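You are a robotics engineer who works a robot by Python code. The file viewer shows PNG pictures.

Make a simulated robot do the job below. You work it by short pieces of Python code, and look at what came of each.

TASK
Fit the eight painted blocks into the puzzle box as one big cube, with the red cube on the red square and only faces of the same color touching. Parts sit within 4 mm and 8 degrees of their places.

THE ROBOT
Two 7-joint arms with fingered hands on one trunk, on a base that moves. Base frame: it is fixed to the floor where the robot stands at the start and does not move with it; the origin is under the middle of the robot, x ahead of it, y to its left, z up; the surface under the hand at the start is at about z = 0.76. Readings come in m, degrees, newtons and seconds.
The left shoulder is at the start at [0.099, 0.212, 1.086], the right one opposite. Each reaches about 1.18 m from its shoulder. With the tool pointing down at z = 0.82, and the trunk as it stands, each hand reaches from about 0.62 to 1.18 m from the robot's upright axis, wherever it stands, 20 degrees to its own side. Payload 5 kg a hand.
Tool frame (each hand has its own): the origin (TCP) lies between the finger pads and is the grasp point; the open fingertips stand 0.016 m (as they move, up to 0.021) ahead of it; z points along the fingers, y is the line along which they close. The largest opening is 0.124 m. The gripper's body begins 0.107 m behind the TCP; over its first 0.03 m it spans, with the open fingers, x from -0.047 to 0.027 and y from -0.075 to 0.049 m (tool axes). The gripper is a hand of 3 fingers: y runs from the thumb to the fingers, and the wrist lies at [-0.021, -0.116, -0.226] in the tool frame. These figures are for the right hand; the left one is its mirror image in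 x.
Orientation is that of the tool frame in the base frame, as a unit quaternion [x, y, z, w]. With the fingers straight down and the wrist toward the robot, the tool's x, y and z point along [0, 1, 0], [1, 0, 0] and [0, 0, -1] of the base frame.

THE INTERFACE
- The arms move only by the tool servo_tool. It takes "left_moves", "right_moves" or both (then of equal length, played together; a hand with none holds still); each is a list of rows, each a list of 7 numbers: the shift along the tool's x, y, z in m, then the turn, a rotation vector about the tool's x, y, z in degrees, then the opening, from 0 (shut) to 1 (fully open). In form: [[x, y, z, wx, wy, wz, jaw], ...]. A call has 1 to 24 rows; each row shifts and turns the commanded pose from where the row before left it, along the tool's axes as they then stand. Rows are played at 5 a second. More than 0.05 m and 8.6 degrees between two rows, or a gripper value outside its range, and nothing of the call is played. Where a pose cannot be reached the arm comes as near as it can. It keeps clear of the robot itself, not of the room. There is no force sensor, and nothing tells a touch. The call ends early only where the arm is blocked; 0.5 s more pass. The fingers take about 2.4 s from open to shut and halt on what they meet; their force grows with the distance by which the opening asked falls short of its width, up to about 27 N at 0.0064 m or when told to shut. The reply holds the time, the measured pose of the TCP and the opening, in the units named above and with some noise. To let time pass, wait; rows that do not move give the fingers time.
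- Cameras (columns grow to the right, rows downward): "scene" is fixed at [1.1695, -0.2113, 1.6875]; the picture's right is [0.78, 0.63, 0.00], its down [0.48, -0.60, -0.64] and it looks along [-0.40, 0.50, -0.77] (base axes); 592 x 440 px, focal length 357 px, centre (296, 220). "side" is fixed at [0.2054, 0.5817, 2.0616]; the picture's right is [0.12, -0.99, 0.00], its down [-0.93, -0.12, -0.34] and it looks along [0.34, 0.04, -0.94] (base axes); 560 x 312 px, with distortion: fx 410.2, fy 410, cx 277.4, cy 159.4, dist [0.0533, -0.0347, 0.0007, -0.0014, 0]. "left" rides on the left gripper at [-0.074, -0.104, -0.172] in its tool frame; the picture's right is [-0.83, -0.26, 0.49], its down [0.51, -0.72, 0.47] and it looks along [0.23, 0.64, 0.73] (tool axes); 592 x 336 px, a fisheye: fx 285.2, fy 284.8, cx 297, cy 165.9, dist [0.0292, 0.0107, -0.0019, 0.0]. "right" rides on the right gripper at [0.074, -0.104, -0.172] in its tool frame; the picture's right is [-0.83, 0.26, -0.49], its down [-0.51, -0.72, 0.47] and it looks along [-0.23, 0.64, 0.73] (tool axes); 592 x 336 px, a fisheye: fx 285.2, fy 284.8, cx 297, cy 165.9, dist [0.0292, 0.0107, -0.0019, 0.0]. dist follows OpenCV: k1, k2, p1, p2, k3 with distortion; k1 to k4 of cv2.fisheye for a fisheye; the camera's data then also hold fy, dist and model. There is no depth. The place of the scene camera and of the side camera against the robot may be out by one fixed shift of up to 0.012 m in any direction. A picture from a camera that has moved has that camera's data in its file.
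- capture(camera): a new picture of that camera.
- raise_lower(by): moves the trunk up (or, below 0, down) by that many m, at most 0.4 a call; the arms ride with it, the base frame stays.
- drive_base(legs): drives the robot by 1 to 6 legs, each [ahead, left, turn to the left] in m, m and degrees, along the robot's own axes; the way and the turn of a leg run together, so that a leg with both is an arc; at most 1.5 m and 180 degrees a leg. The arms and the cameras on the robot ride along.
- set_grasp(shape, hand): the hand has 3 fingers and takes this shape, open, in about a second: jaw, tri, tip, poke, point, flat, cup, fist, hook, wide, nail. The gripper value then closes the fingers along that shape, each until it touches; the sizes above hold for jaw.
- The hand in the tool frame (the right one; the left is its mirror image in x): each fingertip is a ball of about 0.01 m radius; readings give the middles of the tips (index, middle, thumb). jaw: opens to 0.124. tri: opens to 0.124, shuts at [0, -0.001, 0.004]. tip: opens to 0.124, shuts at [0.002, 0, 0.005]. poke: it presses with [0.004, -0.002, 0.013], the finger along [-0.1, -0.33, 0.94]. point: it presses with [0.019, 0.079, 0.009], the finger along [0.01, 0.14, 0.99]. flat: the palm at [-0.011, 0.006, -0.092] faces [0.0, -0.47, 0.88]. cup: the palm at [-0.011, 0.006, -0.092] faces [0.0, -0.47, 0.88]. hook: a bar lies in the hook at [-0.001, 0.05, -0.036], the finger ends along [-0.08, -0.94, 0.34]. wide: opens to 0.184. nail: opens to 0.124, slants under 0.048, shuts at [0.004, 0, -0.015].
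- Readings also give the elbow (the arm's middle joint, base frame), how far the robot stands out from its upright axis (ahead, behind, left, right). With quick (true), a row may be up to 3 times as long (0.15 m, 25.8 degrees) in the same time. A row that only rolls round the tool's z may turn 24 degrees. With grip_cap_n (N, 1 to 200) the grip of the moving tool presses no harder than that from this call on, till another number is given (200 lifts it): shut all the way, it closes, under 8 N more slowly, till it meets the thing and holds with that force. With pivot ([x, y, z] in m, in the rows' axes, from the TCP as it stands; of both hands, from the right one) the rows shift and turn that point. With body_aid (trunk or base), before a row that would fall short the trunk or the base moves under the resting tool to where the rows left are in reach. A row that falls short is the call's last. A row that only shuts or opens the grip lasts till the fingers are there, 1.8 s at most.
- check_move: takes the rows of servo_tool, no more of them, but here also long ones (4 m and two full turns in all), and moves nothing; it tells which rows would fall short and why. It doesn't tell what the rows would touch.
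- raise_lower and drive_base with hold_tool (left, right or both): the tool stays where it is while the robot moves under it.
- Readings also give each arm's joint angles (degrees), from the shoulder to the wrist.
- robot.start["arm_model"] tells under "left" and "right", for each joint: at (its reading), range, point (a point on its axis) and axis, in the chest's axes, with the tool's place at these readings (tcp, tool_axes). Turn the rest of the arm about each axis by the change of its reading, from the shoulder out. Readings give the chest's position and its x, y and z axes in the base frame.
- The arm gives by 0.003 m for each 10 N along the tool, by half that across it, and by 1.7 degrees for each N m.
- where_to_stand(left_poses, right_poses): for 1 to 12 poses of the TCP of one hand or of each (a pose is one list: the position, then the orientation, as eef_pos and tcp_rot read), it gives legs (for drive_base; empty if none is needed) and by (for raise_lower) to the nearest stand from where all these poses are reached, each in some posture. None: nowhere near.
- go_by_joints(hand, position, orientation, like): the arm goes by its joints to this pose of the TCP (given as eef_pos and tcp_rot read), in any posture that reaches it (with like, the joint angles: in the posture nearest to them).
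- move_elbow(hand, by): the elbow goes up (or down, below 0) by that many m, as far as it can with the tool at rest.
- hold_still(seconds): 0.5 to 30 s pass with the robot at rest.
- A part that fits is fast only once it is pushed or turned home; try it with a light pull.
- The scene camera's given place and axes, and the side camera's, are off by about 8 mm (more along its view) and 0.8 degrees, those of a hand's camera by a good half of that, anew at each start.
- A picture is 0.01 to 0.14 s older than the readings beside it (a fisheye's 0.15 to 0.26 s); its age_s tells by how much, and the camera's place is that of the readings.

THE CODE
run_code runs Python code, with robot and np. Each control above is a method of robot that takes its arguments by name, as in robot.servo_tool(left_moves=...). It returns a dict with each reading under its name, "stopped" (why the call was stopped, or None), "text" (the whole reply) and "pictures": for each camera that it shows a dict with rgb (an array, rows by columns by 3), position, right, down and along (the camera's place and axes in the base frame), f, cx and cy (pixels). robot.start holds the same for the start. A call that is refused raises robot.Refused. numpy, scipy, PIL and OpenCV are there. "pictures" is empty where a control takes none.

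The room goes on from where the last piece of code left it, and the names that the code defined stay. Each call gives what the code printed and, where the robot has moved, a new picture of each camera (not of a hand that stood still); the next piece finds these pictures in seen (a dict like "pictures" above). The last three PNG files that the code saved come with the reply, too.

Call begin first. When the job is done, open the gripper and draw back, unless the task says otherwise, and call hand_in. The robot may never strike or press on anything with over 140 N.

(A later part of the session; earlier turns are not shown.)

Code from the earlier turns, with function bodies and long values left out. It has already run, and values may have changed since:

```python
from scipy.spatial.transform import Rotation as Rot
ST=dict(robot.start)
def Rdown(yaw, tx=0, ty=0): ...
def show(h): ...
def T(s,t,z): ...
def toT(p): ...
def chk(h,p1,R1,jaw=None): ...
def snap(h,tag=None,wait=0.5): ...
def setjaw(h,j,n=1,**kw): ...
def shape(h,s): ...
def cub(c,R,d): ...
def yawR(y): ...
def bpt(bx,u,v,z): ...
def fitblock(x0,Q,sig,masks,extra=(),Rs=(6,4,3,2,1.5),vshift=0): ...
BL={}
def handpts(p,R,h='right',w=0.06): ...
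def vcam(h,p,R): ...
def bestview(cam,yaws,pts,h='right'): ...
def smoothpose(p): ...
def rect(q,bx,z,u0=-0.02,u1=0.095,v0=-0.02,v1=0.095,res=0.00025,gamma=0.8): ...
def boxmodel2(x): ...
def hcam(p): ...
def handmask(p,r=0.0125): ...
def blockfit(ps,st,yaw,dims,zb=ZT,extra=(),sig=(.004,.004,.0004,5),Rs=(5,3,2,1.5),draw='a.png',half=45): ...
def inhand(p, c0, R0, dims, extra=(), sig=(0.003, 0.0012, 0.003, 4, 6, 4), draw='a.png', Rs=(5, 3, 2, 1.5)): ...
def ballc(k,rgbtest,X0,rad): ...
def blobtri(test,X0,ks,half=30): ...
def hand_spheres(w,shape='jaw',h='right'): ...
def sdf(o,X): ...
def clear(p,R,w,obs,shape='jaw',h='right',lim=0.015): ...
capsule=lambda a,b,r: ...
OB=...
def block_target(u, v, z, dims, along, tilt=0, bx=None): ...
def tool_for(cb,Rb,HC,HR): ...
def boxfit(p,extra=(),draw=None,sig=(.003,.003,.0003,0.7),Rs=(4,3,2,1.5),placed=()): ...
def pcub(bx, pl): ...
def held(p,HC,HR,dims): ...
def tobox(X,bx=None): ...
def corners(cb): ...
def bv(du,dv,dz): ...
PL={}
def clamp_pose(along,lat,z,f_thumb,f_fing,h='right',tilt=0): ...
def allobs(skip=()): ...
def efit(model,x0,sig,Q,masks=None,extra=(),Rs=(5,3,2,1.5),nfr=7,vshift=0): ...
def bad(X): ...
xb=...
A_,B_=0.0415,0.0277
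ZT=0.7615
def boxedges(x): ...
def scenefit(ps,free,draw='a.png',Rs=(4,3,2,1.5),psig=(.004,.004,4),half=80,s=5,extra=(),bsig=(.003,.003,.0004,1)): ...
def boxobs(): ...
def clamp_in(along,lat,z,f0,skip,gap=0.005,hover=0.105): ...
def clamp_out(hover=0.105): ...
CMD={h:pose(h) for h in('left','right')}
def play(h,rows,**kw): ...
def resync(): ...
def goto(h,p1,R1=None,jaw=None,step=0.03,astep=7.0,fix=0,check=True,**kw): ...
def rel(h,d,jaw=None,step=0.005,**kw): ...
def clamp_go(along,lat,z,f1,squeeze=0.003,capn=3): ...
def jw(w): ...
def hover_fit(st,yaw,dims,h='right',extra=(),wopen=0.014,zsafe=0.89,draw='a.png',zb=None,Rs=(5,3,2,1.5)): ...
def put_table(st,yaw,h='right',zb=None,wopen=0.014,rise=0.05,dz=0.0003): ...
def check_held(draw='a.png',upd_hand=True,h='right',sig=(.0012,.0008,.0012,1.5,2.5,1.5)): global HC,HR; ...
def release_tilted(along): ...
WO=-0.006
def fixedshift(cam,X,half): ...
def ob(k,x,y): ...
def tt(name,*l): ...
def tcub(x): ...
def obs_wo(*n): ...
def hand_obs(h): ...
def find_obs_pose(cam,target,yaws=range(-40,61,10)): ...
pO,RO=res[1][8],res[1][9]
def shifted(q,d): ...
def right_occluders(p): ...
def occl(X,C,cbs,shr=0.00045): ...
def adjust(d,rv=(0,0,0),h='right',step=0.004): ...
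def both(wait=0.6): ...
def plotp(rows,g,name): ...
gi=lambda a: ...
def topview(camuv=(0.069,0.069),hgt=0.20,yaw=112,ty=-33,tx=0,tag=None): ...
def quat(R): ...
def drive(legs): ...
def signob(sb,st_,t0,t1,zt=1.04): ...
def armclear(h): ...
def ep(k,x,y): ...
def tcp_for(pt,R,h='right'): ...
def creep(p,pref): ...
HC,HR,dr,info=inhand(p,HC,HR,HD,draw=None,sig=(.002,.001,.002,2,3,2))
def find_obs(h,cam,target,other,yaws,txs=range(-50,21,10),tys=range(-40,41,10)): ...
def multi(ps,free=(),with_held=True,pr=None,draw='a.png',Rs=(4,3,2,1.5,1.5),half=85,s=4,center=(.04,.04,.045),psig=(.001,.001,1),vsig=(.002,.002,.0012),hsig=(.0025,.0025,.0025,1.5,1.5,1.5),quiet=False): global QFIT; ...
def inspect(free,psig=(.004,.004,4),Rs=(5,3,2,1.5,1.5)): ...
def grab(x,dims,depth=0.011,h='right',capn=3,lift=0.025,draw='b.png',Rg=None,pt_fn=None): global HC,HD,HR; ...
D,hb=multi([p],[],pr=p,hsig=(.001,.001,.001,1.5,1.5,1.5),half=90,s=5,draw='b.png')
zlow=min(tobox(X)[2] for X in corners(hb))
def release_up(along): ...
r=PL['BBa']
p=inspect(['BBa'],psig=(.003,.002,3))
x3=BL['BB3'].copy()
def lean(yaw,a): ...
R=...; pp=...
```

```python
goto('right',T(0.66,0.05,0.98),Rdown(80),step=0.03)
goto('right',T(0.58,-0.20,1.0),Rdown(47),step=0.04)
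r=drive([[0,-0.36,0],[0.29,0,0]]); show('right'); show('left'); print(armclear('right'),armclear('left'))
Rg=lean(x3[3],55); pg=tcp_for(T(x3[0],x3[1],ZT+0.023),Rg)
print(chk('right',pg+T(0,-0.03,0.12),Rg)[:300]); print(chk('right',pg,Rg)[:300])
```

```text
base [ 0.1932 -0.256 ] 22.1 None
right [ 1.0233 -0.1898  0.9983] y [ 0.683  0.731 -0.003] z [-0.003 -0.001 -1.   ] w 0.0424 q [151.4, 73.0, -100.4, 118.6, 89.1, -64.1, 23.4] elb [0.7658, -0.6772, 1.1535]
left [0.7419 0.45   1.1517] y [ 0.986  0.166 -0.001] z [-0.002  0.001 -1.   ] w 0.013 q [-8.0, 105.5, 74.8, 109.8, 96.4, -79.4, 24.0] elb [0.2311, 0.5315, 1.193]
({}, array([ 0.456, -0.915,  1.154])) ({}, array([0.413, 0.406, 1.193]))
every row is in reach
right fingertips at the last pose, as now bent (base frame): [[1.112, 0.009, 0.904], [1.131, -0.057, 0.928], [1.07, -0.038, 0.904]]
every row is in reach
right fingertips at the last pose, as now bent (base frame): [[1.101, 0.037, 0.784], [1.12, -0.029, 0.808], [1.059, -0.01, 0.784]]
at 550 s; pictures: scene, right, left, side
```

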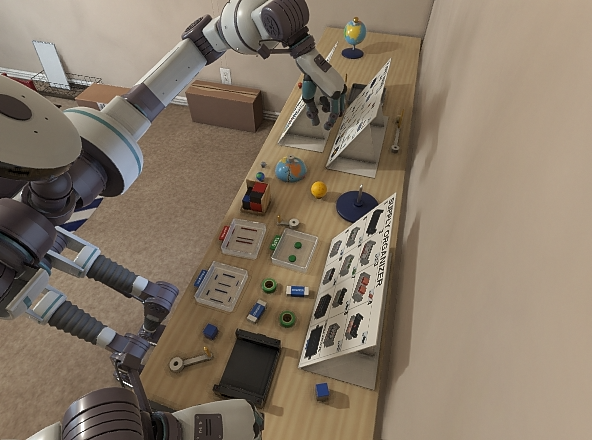

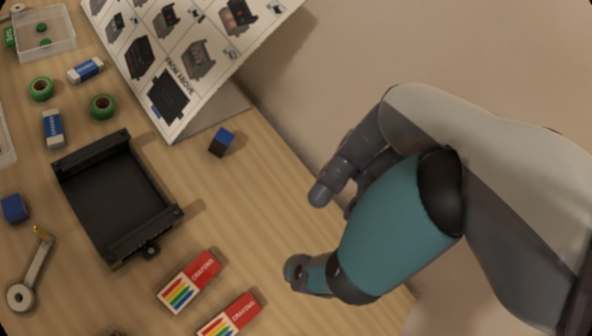

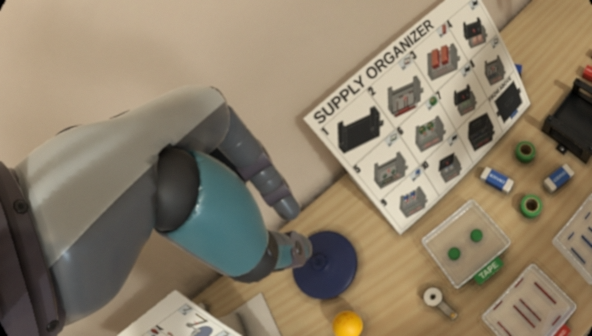

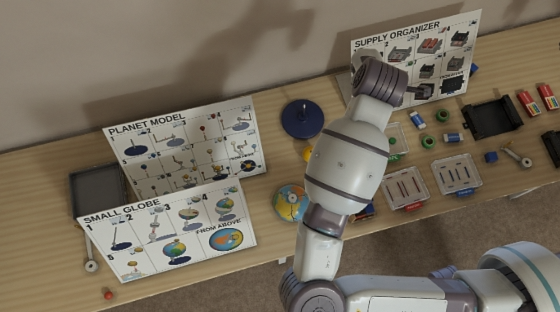

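```python
pa=snap('right',None,0.5)
zt=Rg.apply([0,0,1])
goto('right',pg-zt*0.07+T(-0.03,0,0.10),Rg,step=0.025,astep=6); print(armclear('right')); show('right')
goto('right',pg-zt*0.055+T(0,0,0.01),Rg,step=0.02); print(armclear('right'))
pb=snap('right',None,0.6)
x,info=blockfit([pa,pb],x3[:2],x3[3],(B_,B_,A_)); print(x,info)
x,info=blockfit([pb],x[:2],x[3],(B_,B_,A_),draw='b.png',sig=(.003,.003,.0004,2)); print(x,info)
```

```text
({'wall': 0.094}, array([ 0.577, -0.857,  1.066]))
right [ 1.0982 -0.0401  0.925 ] y [ 0.684  0.73  -0.003] z [-0.598  0.558 -0.575] w 0.0424 q [123.6, 58.1, -91.4, 86.8, 144.5, -47.7, -1.1] elb [0.8555, -0.5784, 1.0665]
({'table': 0.114, 'wall': 0.069, 'crayonboxes': 0.104, 'blacktray2': 0.1}, array([ 0.6  , -0.831,  1.01 ]))
[ 1.0055 -0.3943  0.7587 46.8739] {'rms': 0.3, 'n': [65, 43], 'sh': [[0.0, 0.0], [0.0, 0.0]]}
[ 1.0054 -0.3951  0.7591 46.5445] {'rms': 0.27, 'n': [43], 'sh': [[0.0, 0.0]]}
at 555 s; pictures: scene, right, side, a.png, b.png
```

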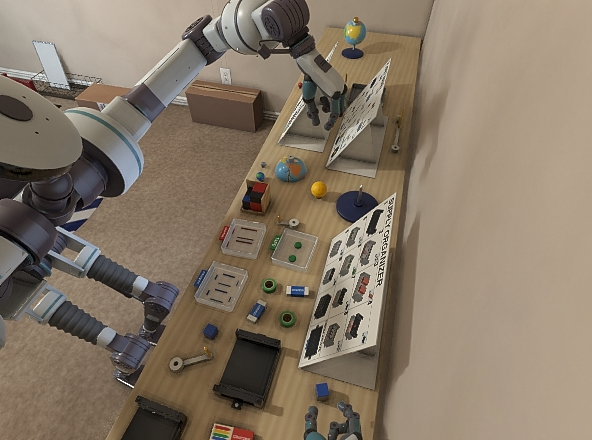

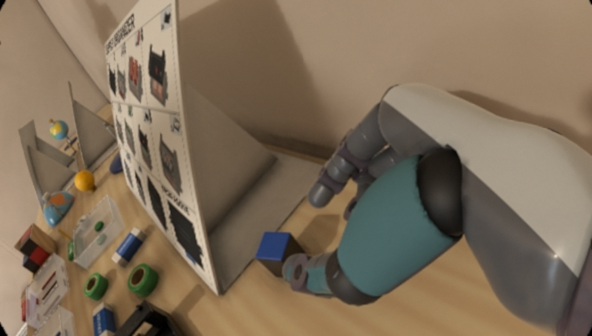

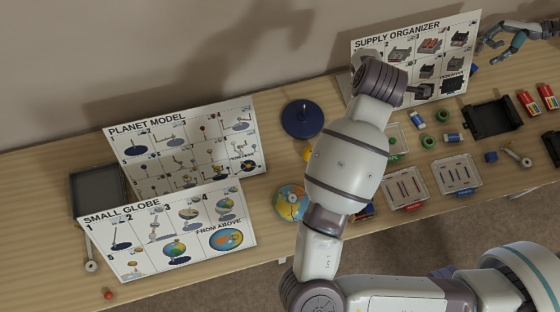

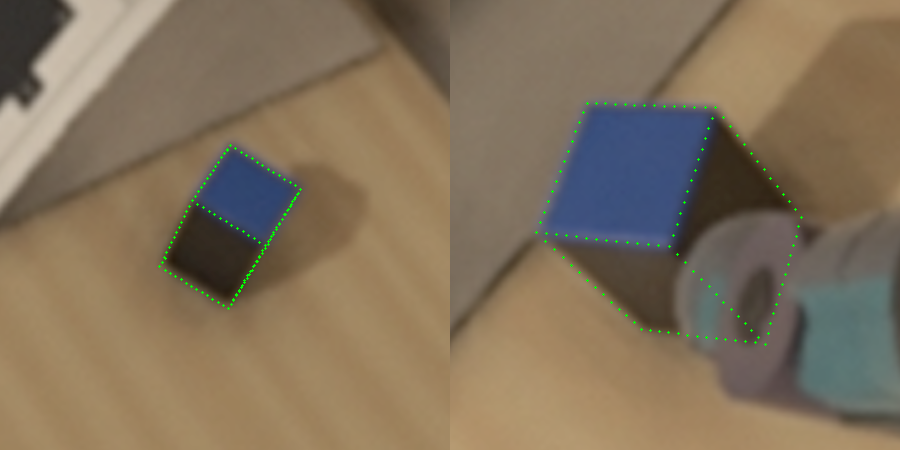

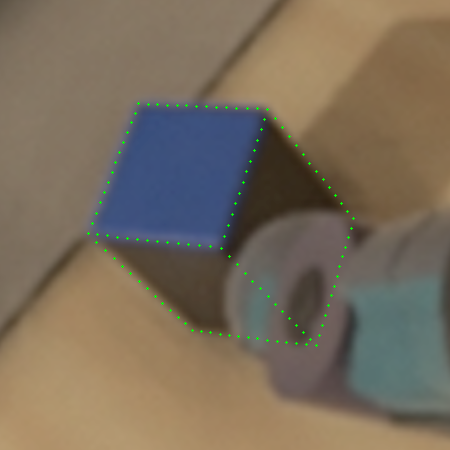

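```python
x[2]=0.760; x[3]=46.7; Rg=lean(46.7,55)
xh=yawR(46.7).apply([0,1,0])
p=grab(x,(B_,B_,A_),Rg=Rg,pt_fn=lambda x:T(x[0],x[1],x[2]+0.0215)-xh*0.0015,lift=0.03); print(armclear('right'))
```

```text
before closing, off by (tool) [-0.001   0.0013 -0.0018] [38]
w 0.0265 [[0.0018, 0.022, 0.0055], [-0.0133, -0.0034, -0.0635], [-0.0005, -0.0234, 0.0032]]
in hand [0.0001 0.0006 0.0038] -> [-0.0004  0.0002  0.006 ] [ 0.7  0.5 -2.2] {'rms': 0.26, 'n': [47], 'sh': [[0.0, 0.0]]} w 0.0264
({'table': 0.097, 'wall': 0.087, 'crayonboxes': 0.083, 'blacktray2': 0.089}, array([ 0.603, -0.832,  1.006]))
at 562 s; pictures: scene, right, side, b.png
```

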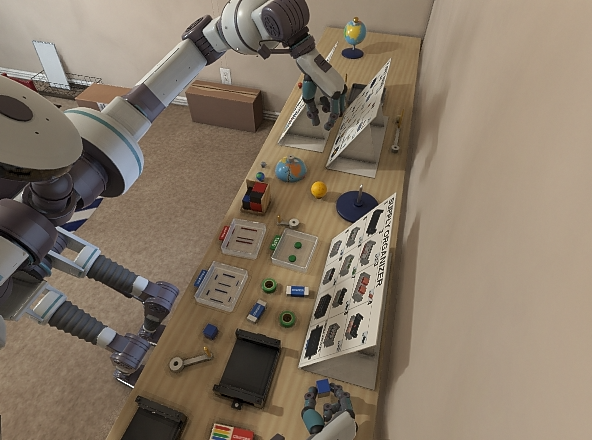

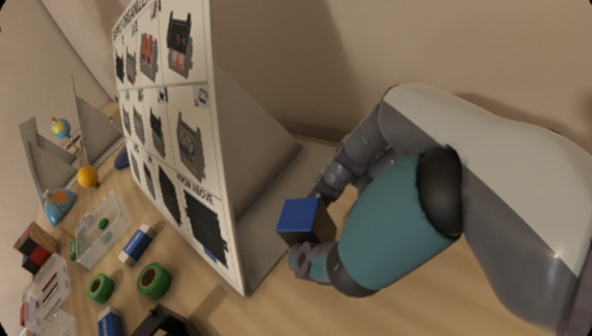

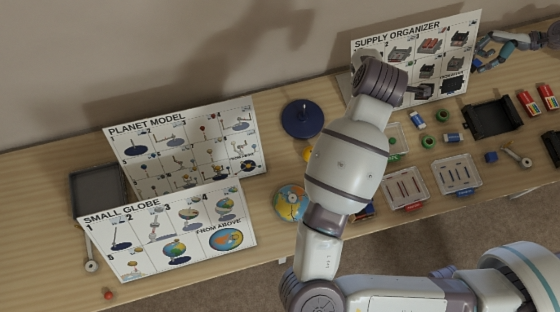

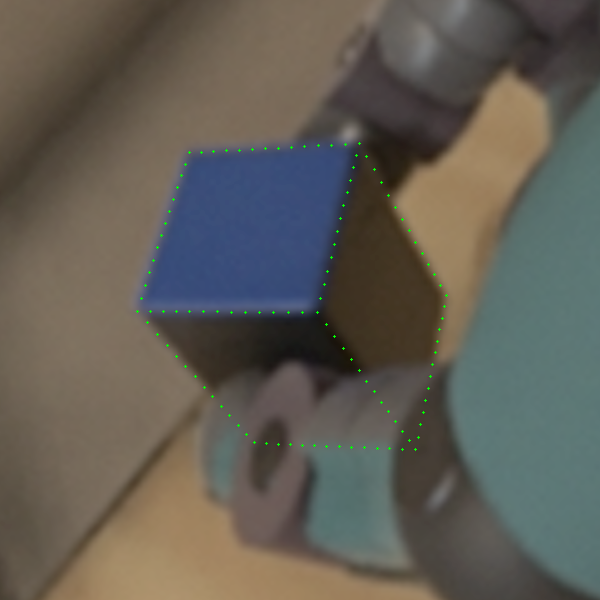

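```python
del OB['blkBB3']
q,_=CMD['right']; goto('right',q-zt*0.05+[0,0,0.03],step=0.015)
goto('right',T(0.98,-0.58,0.88),lean(70,15),step=0.02,astep=5); print(armclear('right'))
Rp=lean(105,-35)
# relabel the block axes for lying: x stays the pinch axis, z becomes the axis that is now nearest to vertical
best=max(((Rp*HR*Rot.from_euler('x',a,degrees=True)).apply([0,0,1])[2],a) for a in (90,-90)); print(best)
HR=HR*Rot.from_euler('x',best[1],degrees=True); HD=(B_,A_,B_)
cb=T(0.99,-0.59,ZT+B_/2); pt,Rt=tool_for(cb,yawR(105),HC,HR); print(np.degrees((Rt.inv()*Rp).magnitude()),clear(pt,Rt,0.042,allobs(),'tip',lim=0.06))
goto('right',pt+[0,0,0.08],Rt,step=0.02,astep=5); print(armclear('right'))
goto('right',pt+[0,0,0.015],Rt,step=0.015); print(armclear('right')); show('right')
p=snap('right',None,0.6); HC,HR,dr,info=inhand(p,HC,HR,HD,sig=(.0015,.001,.0015,2,5,2)); print(HC,dr,info)
print([round(X[2]-ZT,4) for X in corners(held(p,HC,HR,HD))])
```

```text
({'wall': 0.117}, array([ 0.546, -0.879,  1.085]))
(np.float64(0.9997483173207478), 90)
1.869883337594221 {'table': (4.4, 'index')}
({}, array([ 0.473, -0.913,  1.072]))
({}, array([ 0.481, -0.913,  1.051]))
right [ 1.1353 -0.1773  0.7964] y [-0.23   0.973  0.023] z [ 0.555  0.151 -0.818] w 0.0264 q [116.8, 71.5, -90.0, 106.0, 98.3, -33.1, -66.3] elb [0.7878, -0.6661, 1.0513]
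[-0.0002  0.0002  0.006 ] [1.0273 0.0051 0.0057] {'rms': 0.21, 'n': [46], 'sh': [[0.0, 0.0]]}
[np.float64(0.0167), np.float64(0.0444), np.float64(0.0167), np.float64(0.0444), np.float64(0.0163), np.float64(0.044), np.float64(0.0164), np.float64(0.0441)]
at 571 s; pictures: scene, right, side, a.png
```

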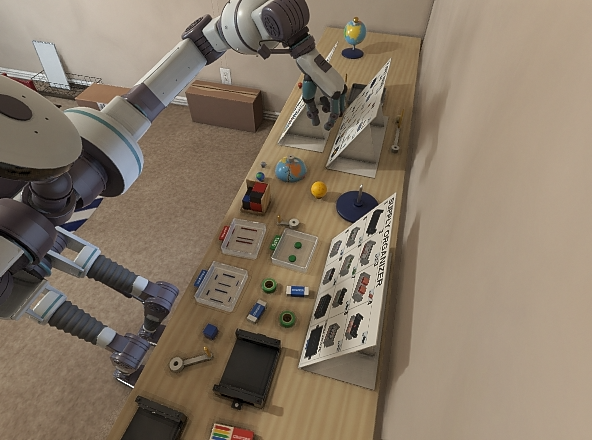

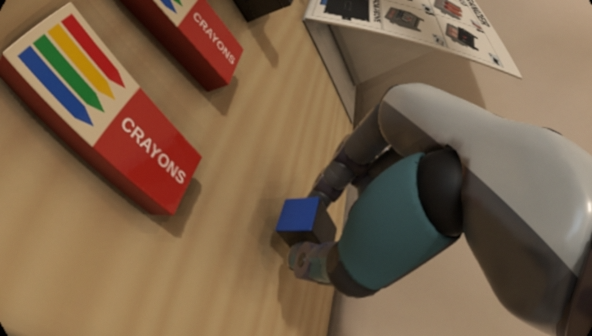

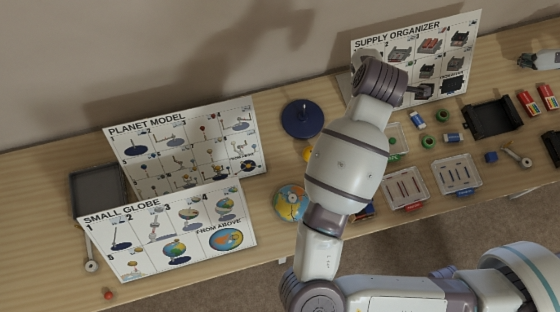

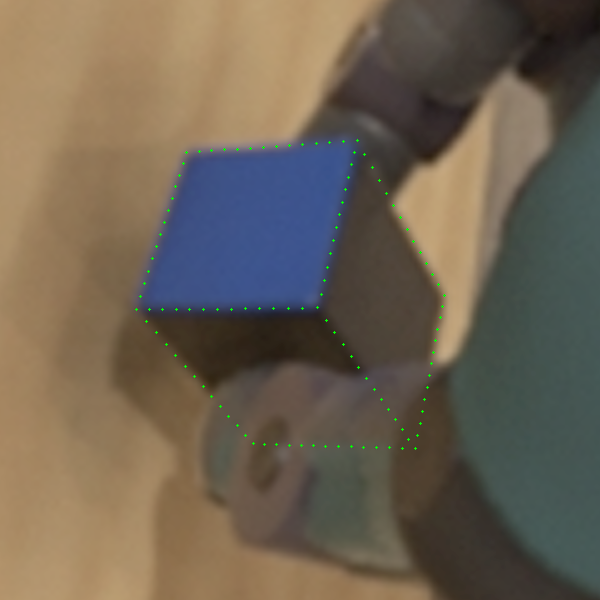

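```python
rel('right',[0,0,-0.0162],step=0.003)
setjaw('right',jw(0.034)); setjaw('right',jw(0.042))
rel('right',[0,0,0.06],step=0.012)
x,p=hover_fit((0.988,-0.59),15,(A_,B_,B_),zsafe=0.86); print(armclear('right'))
```

```text
block [ 0.9876 -0.5901  0.7614 13.4789] {'rms': 0.25, 'n': [49], 'sh': [[0.0, 0.0]]}
({}, array([ 0.532, -0.886,  1.064]))
at 581 s; pictures: scene, right, side, a.png
```

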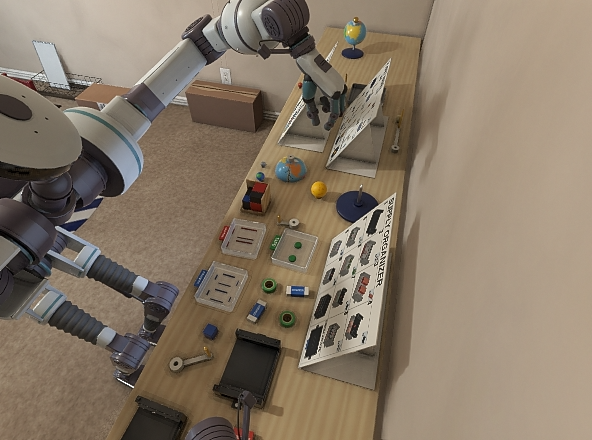

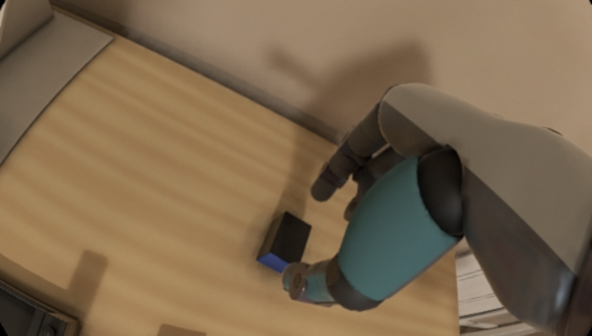

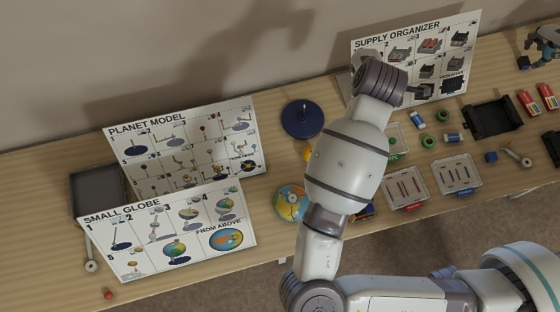

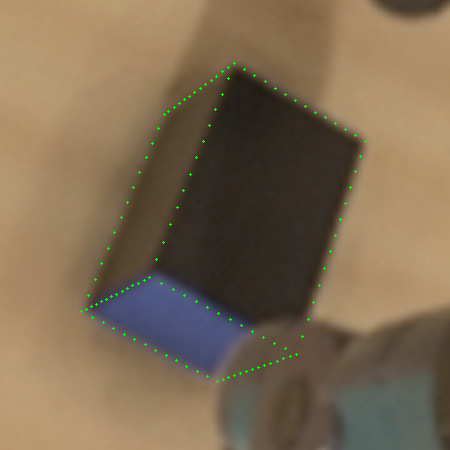

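```python
p=grab(x,(A_,B_,B_),depth=0.0115)
goto('right',T(1.0,-0.56,0.92),Rdown(22),step=0.02); print(armclear('right'))
r=drive([[-0.33,0,0],[0,0.355,0]])
p=snap('right',None,0.6); c_,R_,dr,info=inhand(p,HC,HR,HD,sig=(.0015,.001,.0015,2,3,2)); print(HC,c_,dr,info,ST['right_width']); HC,HR=c_,R_
show('right'); show('left')
```

```text
before closing, off by (tool) [ 0.0005  0.0003 -0.0009] [48]
w 0.0382 [[0.0007, 0.0271, 0.0047], [-0.0122, -0.0044, -0.0626], [0.0, -0.0318, 0.0024]]
in hand [ 0.0015 -0.0012  0.006 ] -> [ 0.0009 -0.0017  0.0066] [-0.5 -1.1 -0.7] {'rms': 0.16, 'n': [49], 'sh': [[0.0, 0.0]]} w 0.0381
({}, array([ 0.551, -0.877,  1.095]))
base [-0.1305  0.0869] 22.4 None
[ 0.0009 -0.0017  0.0066] [ 0.001  -0.0015  0.0071] [ 0.1954 -0.0117  0.5742] {'rms': 0.24, 'n': [48], 'sh': [[0.0, 0.0]]} 0.0372
right [0.7047 0.0613 0.918 ] y [0.925 0.38  0.007] z [ 0.007  0.003 -1.   ] w 0.0372 q [128.7, 61.6, -85.3, 107.7, 65.4, -70.7, 49.9] elb [0.4132, -0.3985, 1.0939]
left [0.3039 0.6538 1.1501] y [ 0.984  0.176 -0.004] z [-0.004  0.001 -1.   ] w 0.013 q [-7.5, 105.6, 74.6, 109.7, 96.6, -79.5, 23.9] elb [-0.2083, 0.7278, 1.1895]
at 594 s; pictures: scene, right, left, side, b.png, a.png
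```

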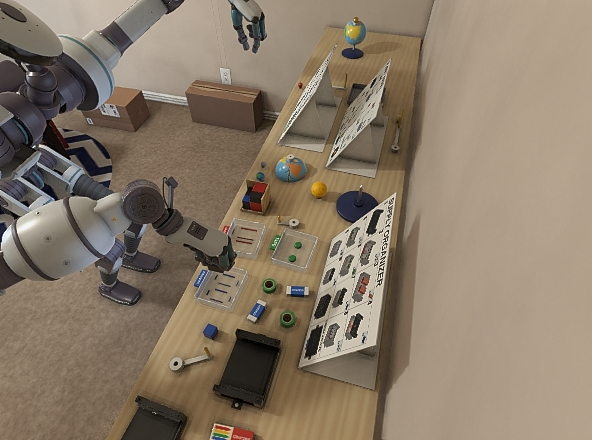

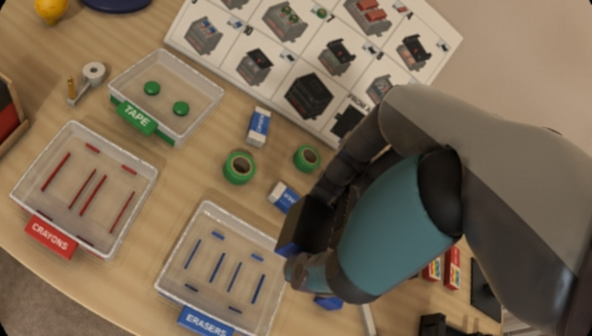

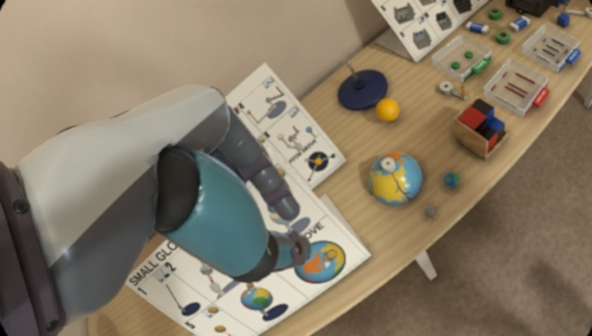

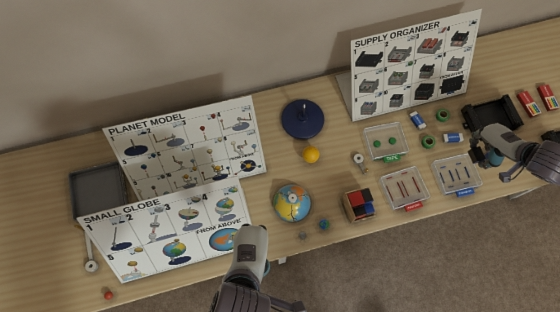

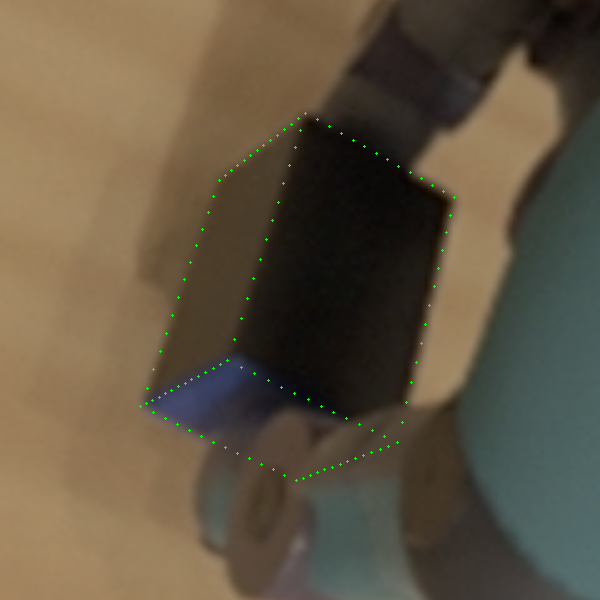

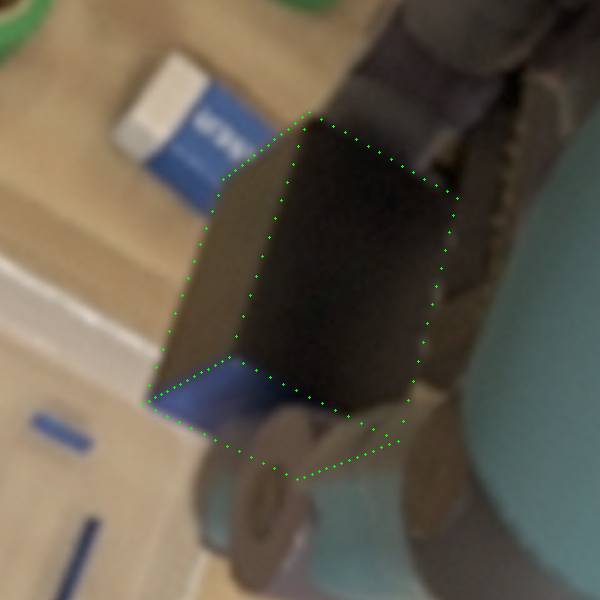

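```python
goto('left',T(0.58,0.38,1.08),Rdown(25,-10),jaw=0.06,step=0.03)
goto('left',T(0.585,0.30,0.95),Rdown(35,-30),step=0.025)
pO2=pO+T(0.004,0.005,0.012)
goto('left',pO2,RO,step=0.015); show('left')
cb,Rb=block_target(0.064,0.0565,0.043,HD,'u',15); pt,Rt=tool_for(cb,Rb,HC,HR)
print(clear(pt,Rt,0.04,allobs(),'tip'),clear(pt,Rt,0.053,allobs(),'tip'))
goto('right',[pt[0],pt[1],0.92],Rt,step=0.025,astep=6)
goto('right',pt+[0,0,0.036],Rt,step=0.015)
p,pl=both(); D,hb=multi([p,pl],[],pr=p,Rs=(7,5,3,2,1.5),vsig=(.003,.003,.002),half=95,center=(.04,.05,.055))
```

```text
left [0.427  0.4595 0.8538] y [0.587 0.495 0.641] z [ 0.493  0.409 -0.768] w 0.0095 q [-42.1, 136.0, 55.4, 137.0, 6.8, -102.9, 119.0] elb [0.0727, 0.691, 1.1378]
{'Lwall': (7.5, 'index'), 'RBa': (13.5, 'thumb'), 'BBs': (8.1, 'thumb'), 'RBt': (6.6, 'index'), 'BBa': (7.8, 'thumb')} {'Lwall': (3.2, 'index'), 'BBs': (10.6, 'thumb'), 'RBt': (7.0, 'index'), 'BBa': (11.4, 'thumb')}
cam shifts mm [-1.3  1.8  0.5  3.4  0.9 -0. ] yaw [0.6 0.5] n [249, 413]
held bottom [[67.0, 42.5, 80.6], [66.8, 70.2, 81.1], [26.9, 42.1, 91.5], [26.8, 69.8, 91.9]] centre [50.5 56.  99.6]
at 606 s; pictures: scene, right, left, side, a.png
```

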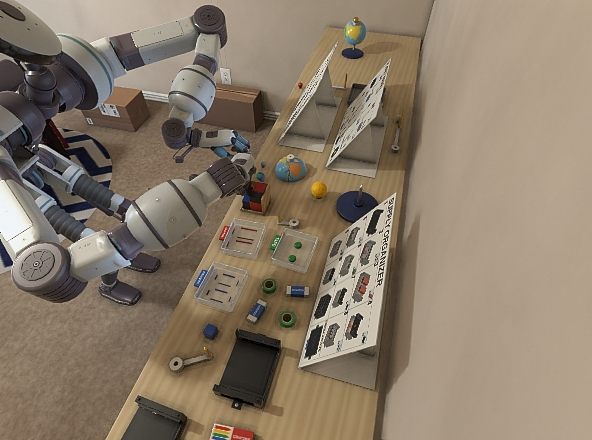

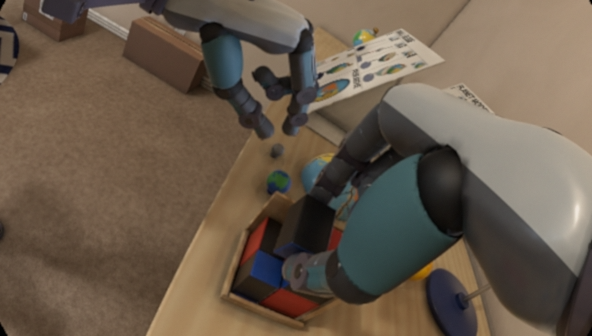

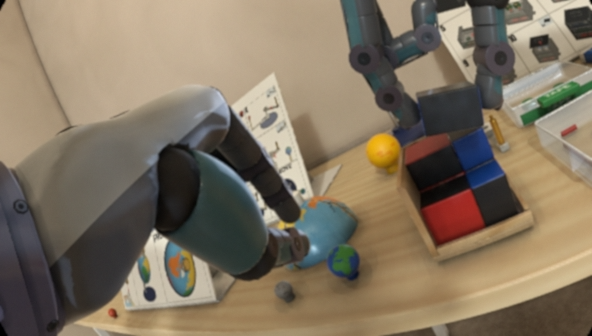

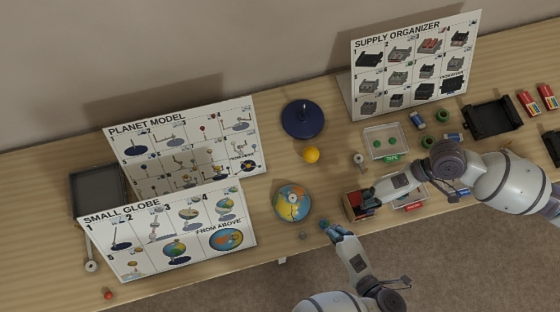

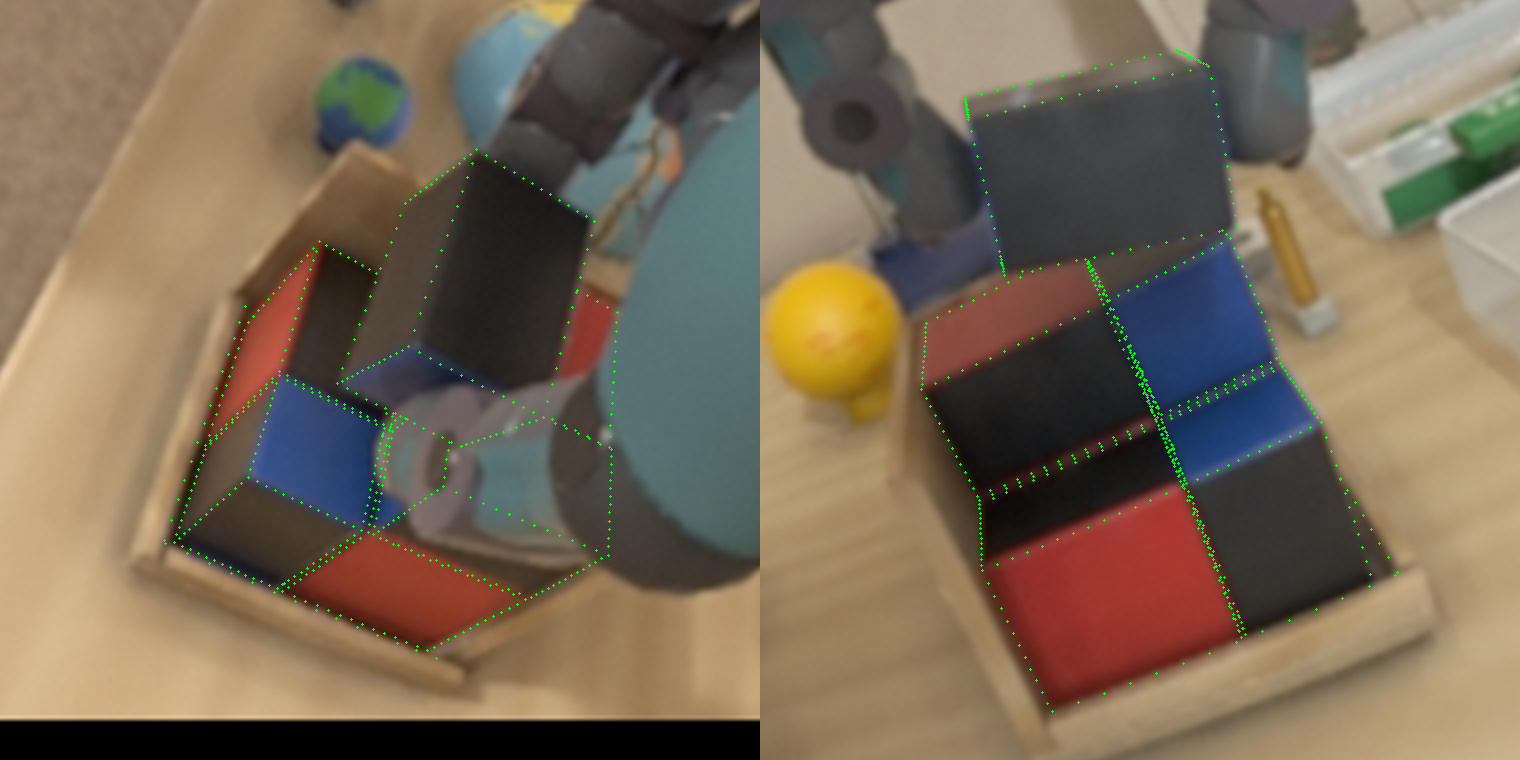

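```python
rel('right',bv(-0.002,0.0004,-0.005)); rel('right',bv(0,0,-0.0255),step=0.005)
p,pl=both(); D,hb=multi([p,pl],[],pr=p,Rs=(6,4,3,2,1.5),vsig=(.003,.003,.002),half=95,center=(.04,.05,.055))
```

```text
cam shifts mm [-1.6  1.9 -0.4  3.4  0.7 -0.9] yaw [0.7 0.1] n [195, 307]
held bottom [[61.4, 43.0, 49.6], [61.2, 70.7, 49.0], [21.5, 43.0, 61.1], [21.3, 70.7, 60.5]] centre [45.2 57.2 68.4]
at 609 s; pictures: scene, right, side, a.png
```

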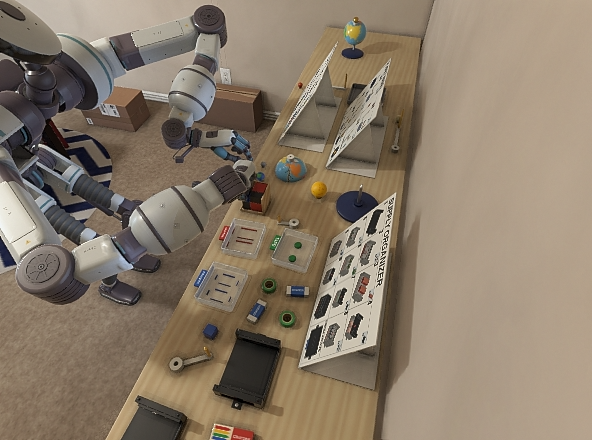

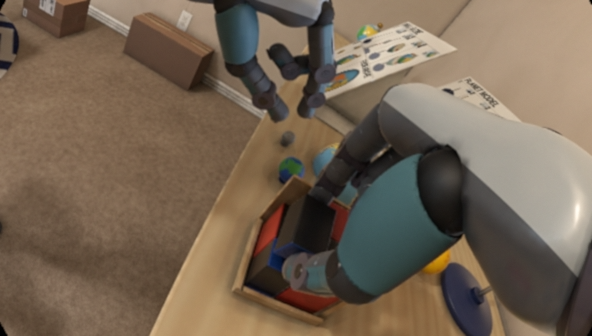

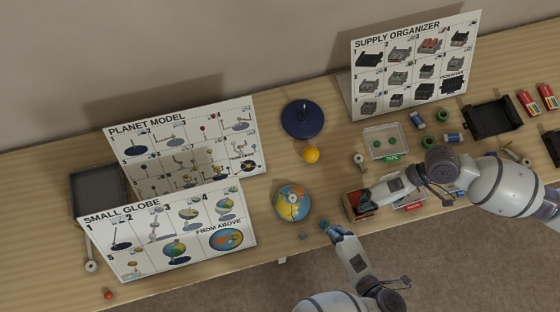

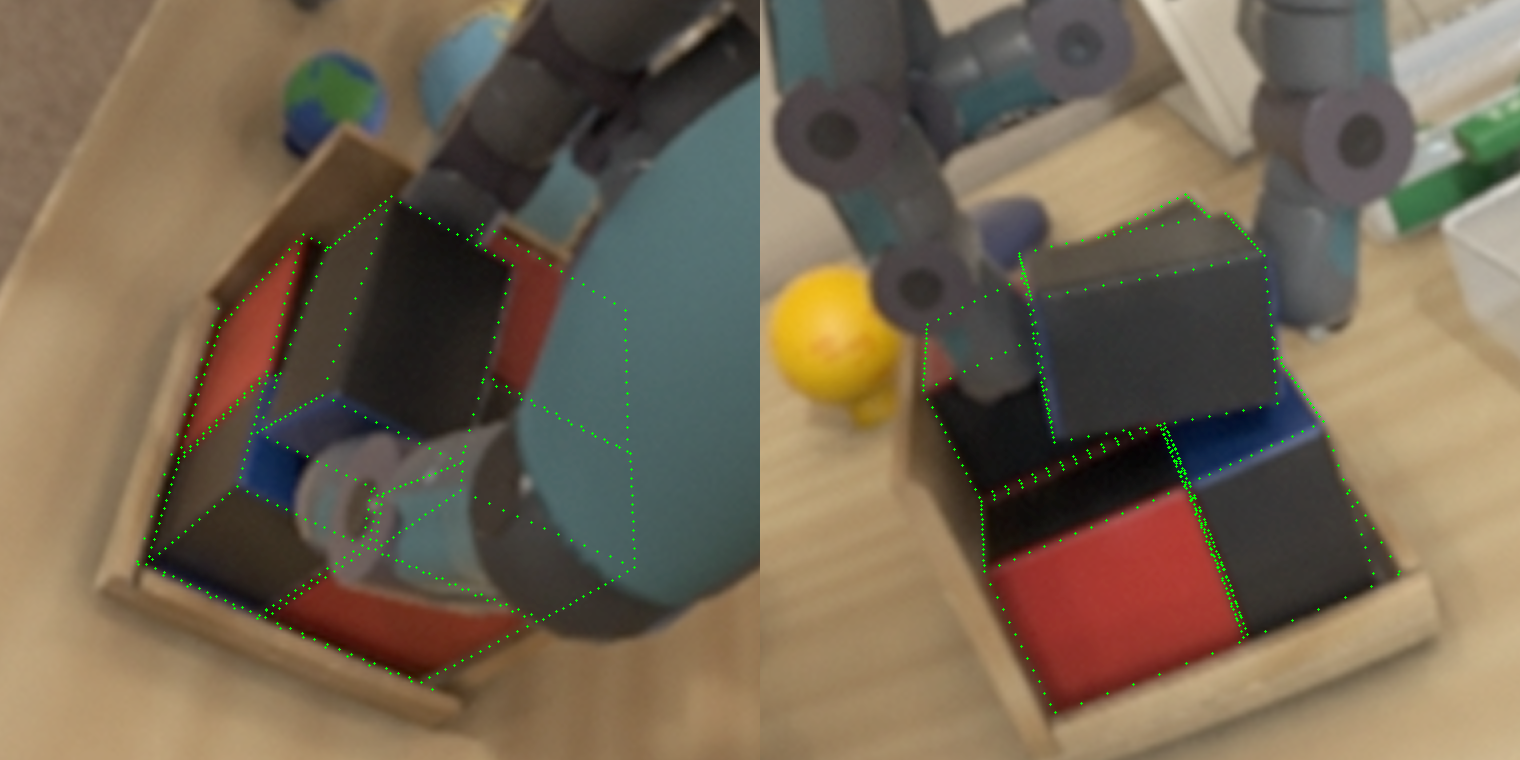

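```python
rel('right',bv(0.003,-0.001,-0.002),step=0.002); rel('right',bv(0,0,-0.0046),step=0.002)
p,pl=both(); D,hb=multi([p,pl],[],pr=p,Rs=(6,4,3,2,1.5),vsig=(.003,.003,.002),half=95,center=(.04,.05,.055),draw='b.png')
Cn=np.array([tobox(X) for X in corners(hb)]); assert Cn[:,2].min()<0.0445 and Cn[::2,0].max()<0.068
release_up('u')
PL['BBb']=np.array([0.047,0.056,0.0418,0,A_,B_,B_])
p=inspect(['BBb'])
```

```text
cam shifts mm [-1.   2.1 -1.3  3.4  0.7 -1.1] yaw [0.7 0.2] n [189, 278]
held bottom [[65.5, 42.3, 42.5], [65.2, 70.0, 42.0], [25.6, 42.1, 53.9], [25.3, 69.8, 53.4]] centre [49.2 56.3 61.3]
cam shifts mm [-1.8  1.1 -0.8] yaw [0.3] n [274]
BBb u 23.7..65.2 v 42.9..70.6 dyaw 6.3
at 618 s; pictures: scene, right, side, b.png, a.png
```

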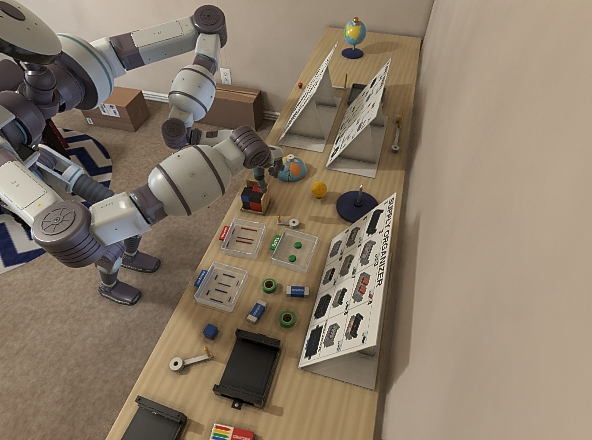

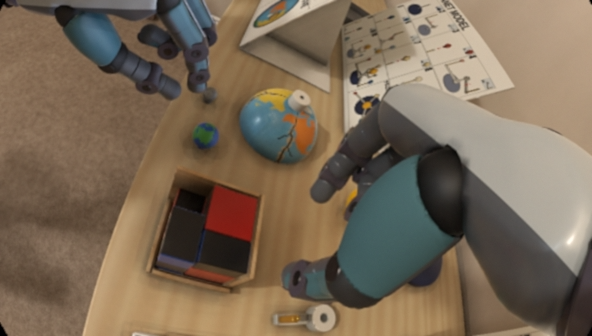

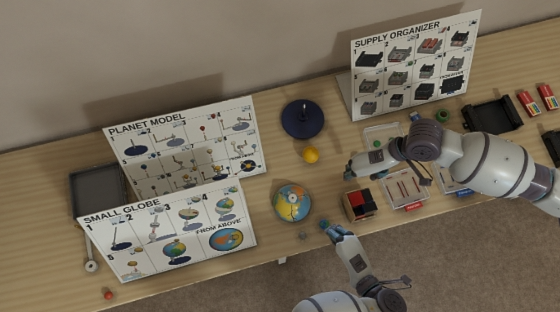

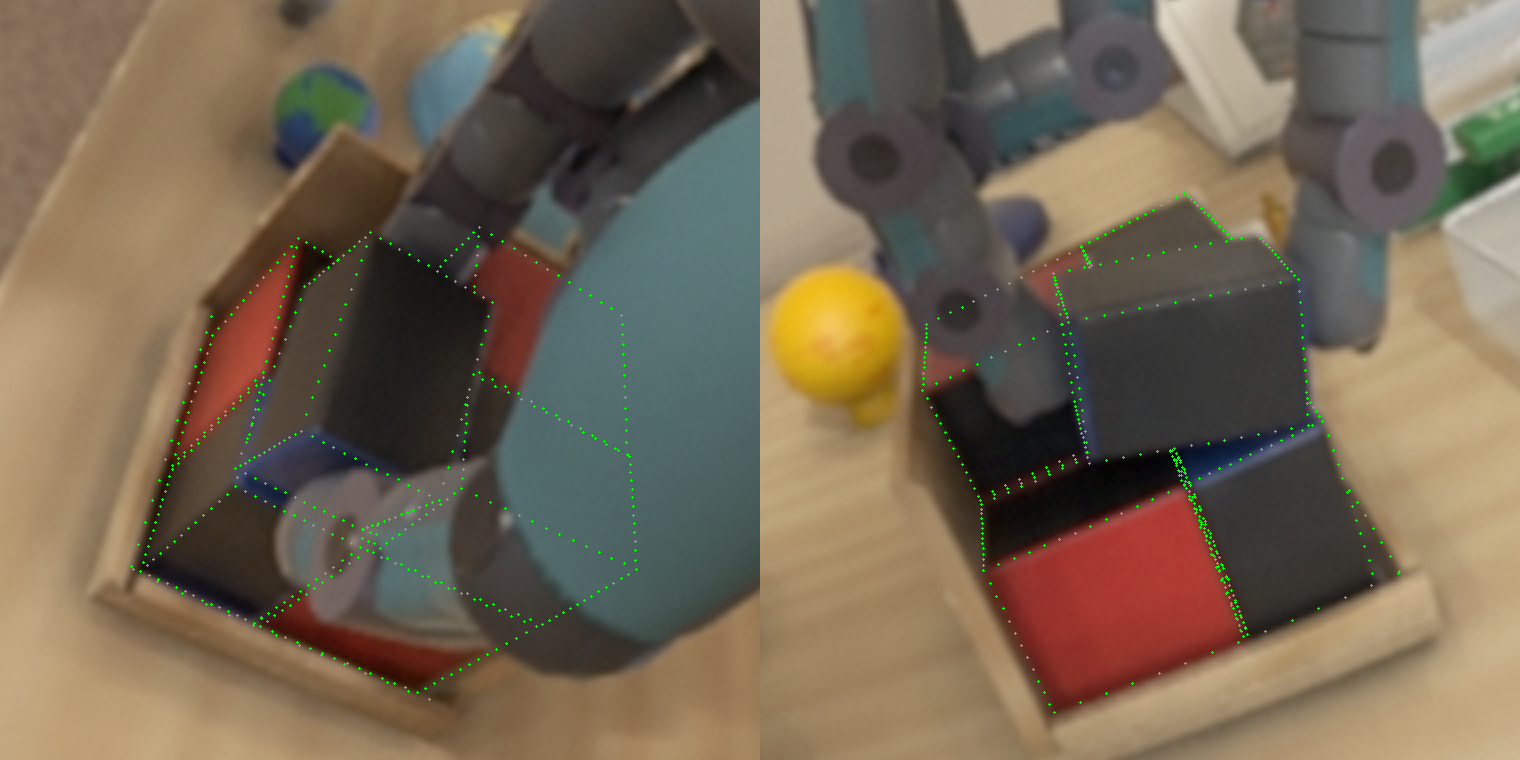

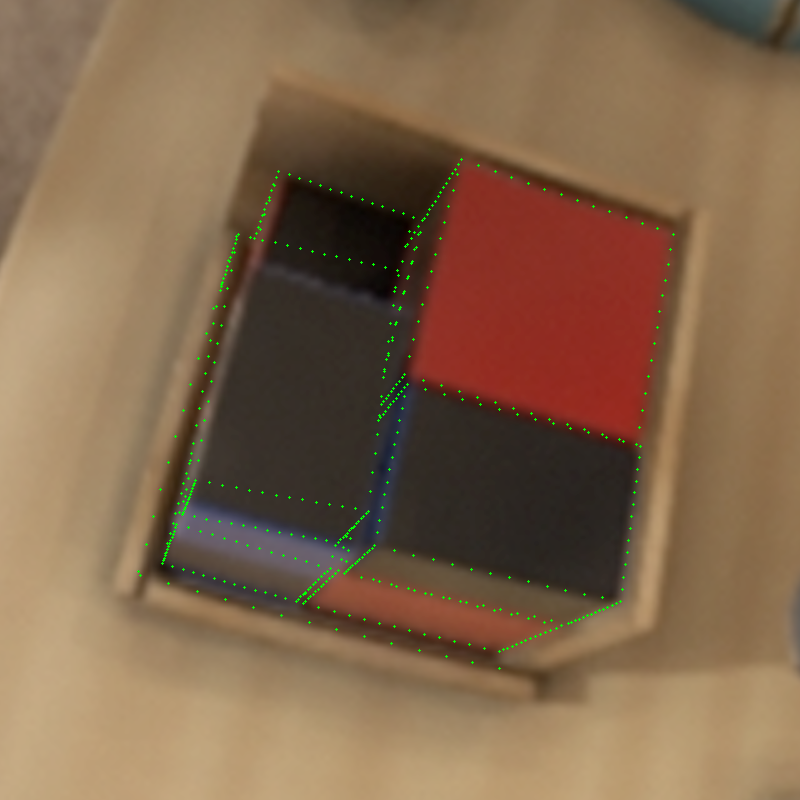

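```python
PL['BBb']=np.array([0.050,0.0555,0.0418,0,A_,B_,B_]); pl=snap('left',None,0)
D,_=multi([p,pl],['BBb'],with_held=False,pr=p,psig=(.002,.002,2),vsig=(.003,.003,.002),Rs=(4,3,2,1.5),draw='b.png'); PL.update(D)
r=PL['BBb']; assert abs(r[0]-0.05)<0.004 and abs(r[3])<4
pp,R,j=clamp_pose('u',r[1],0.058,r[0]+0.027,WO-0.005); Xl,Rl=hand_obs('left'); C,Rr,N=hand_spheres(0.124,'jaw')
print('to left hand',min((np.linalg.norm((pp+[0,0,dz]+R.apply(C))[:,None]-Xl[None],axis=2)-Rr[:,None]-Rl[None]).min() for dz in(0,0.03,0.06)))
```

```text
cam shifts mm [-1.9  1.3 -1.2  3.9  1.2 -1. ] yaw [0.1 0.4] n [294, 309]
BBb u 28.6..70.1 v 42.1..69.8 dyaw -0.2
to left hand 0.03051867089050265
at 618 s; pictures: b.png
```

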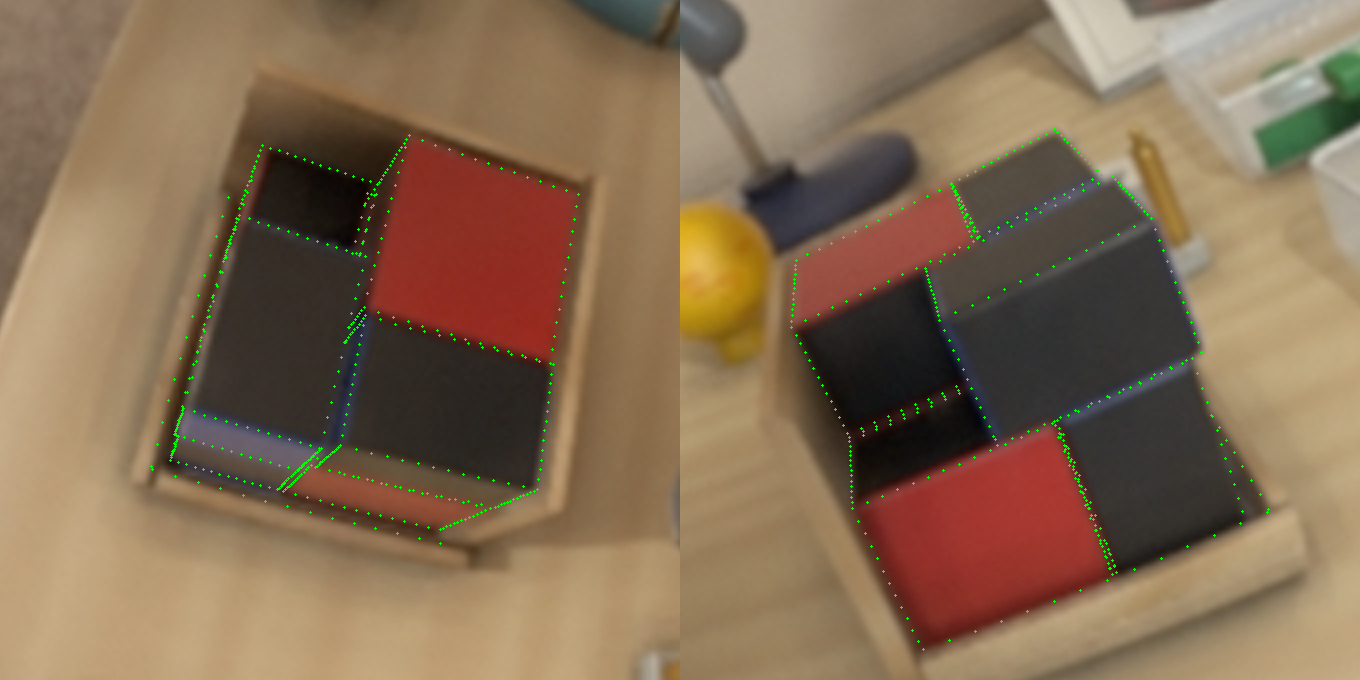

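```python
xb[:2]+=[0.0006,-0.001]
shape('right','jaw')
clamp_in('u',r[1]+0.001,0.058,r[0]+0.022,['BBb'])
clamp_go('u',r[1]+0.001,0.058,0.0405)
clamp_out()
PL['BBb'][0]=0.0195
goto('right',bpt(xb,0.04,-0.025,0.125),Rdown(100))
p,pl=both(); D,_=multi([p,pl],['BBb','BBa','BBs'],with_held=False,pr=p,psig=(.002,.002,2),vsig=(.003,.003,.002),Rs=(6,4,3,2,1.5),half=90); PL.update(D)
```

```text
clear {'Lwall': (3.7, 'middle'), 'R': (14.9, 'middle'), 'RBb': (14.8, 'index'), 'BBs': (14.3, 'thumb'), 'RBt': (9.3, 'middle'), 'BBa': (14.3, 'thumb'), 'BBb': (5.5, 'thumb')}
[ 0.0001  0.0008 -0.0026] [ 0.0001 -0.0018 -0.0001]
asked 0.0495 w 0.0505 0.0455 [[0.0073, 0.0324, 0.0051], [-0.0143, 0.0334, 0.0049], [0.0003, -0.0338, 0.004]] [-0.0024 -0.      0.0005]
cam shifts mm [ -0.6   3.2 -11.5   7.4   3.2  -1.5] yaw [-0.3  0.1] n [349, 357]
BBb u -1.1..40.4 v 41.4..69.1 dyaw -3.9
BBa u 40.2..67.9 v -1.0..40.5 dyaw -0.3
BBs u 39.8..67.5 v 42.3..70.0 dyaw -0.3
at 629 s; pictures: scene, right, side, a.png
```

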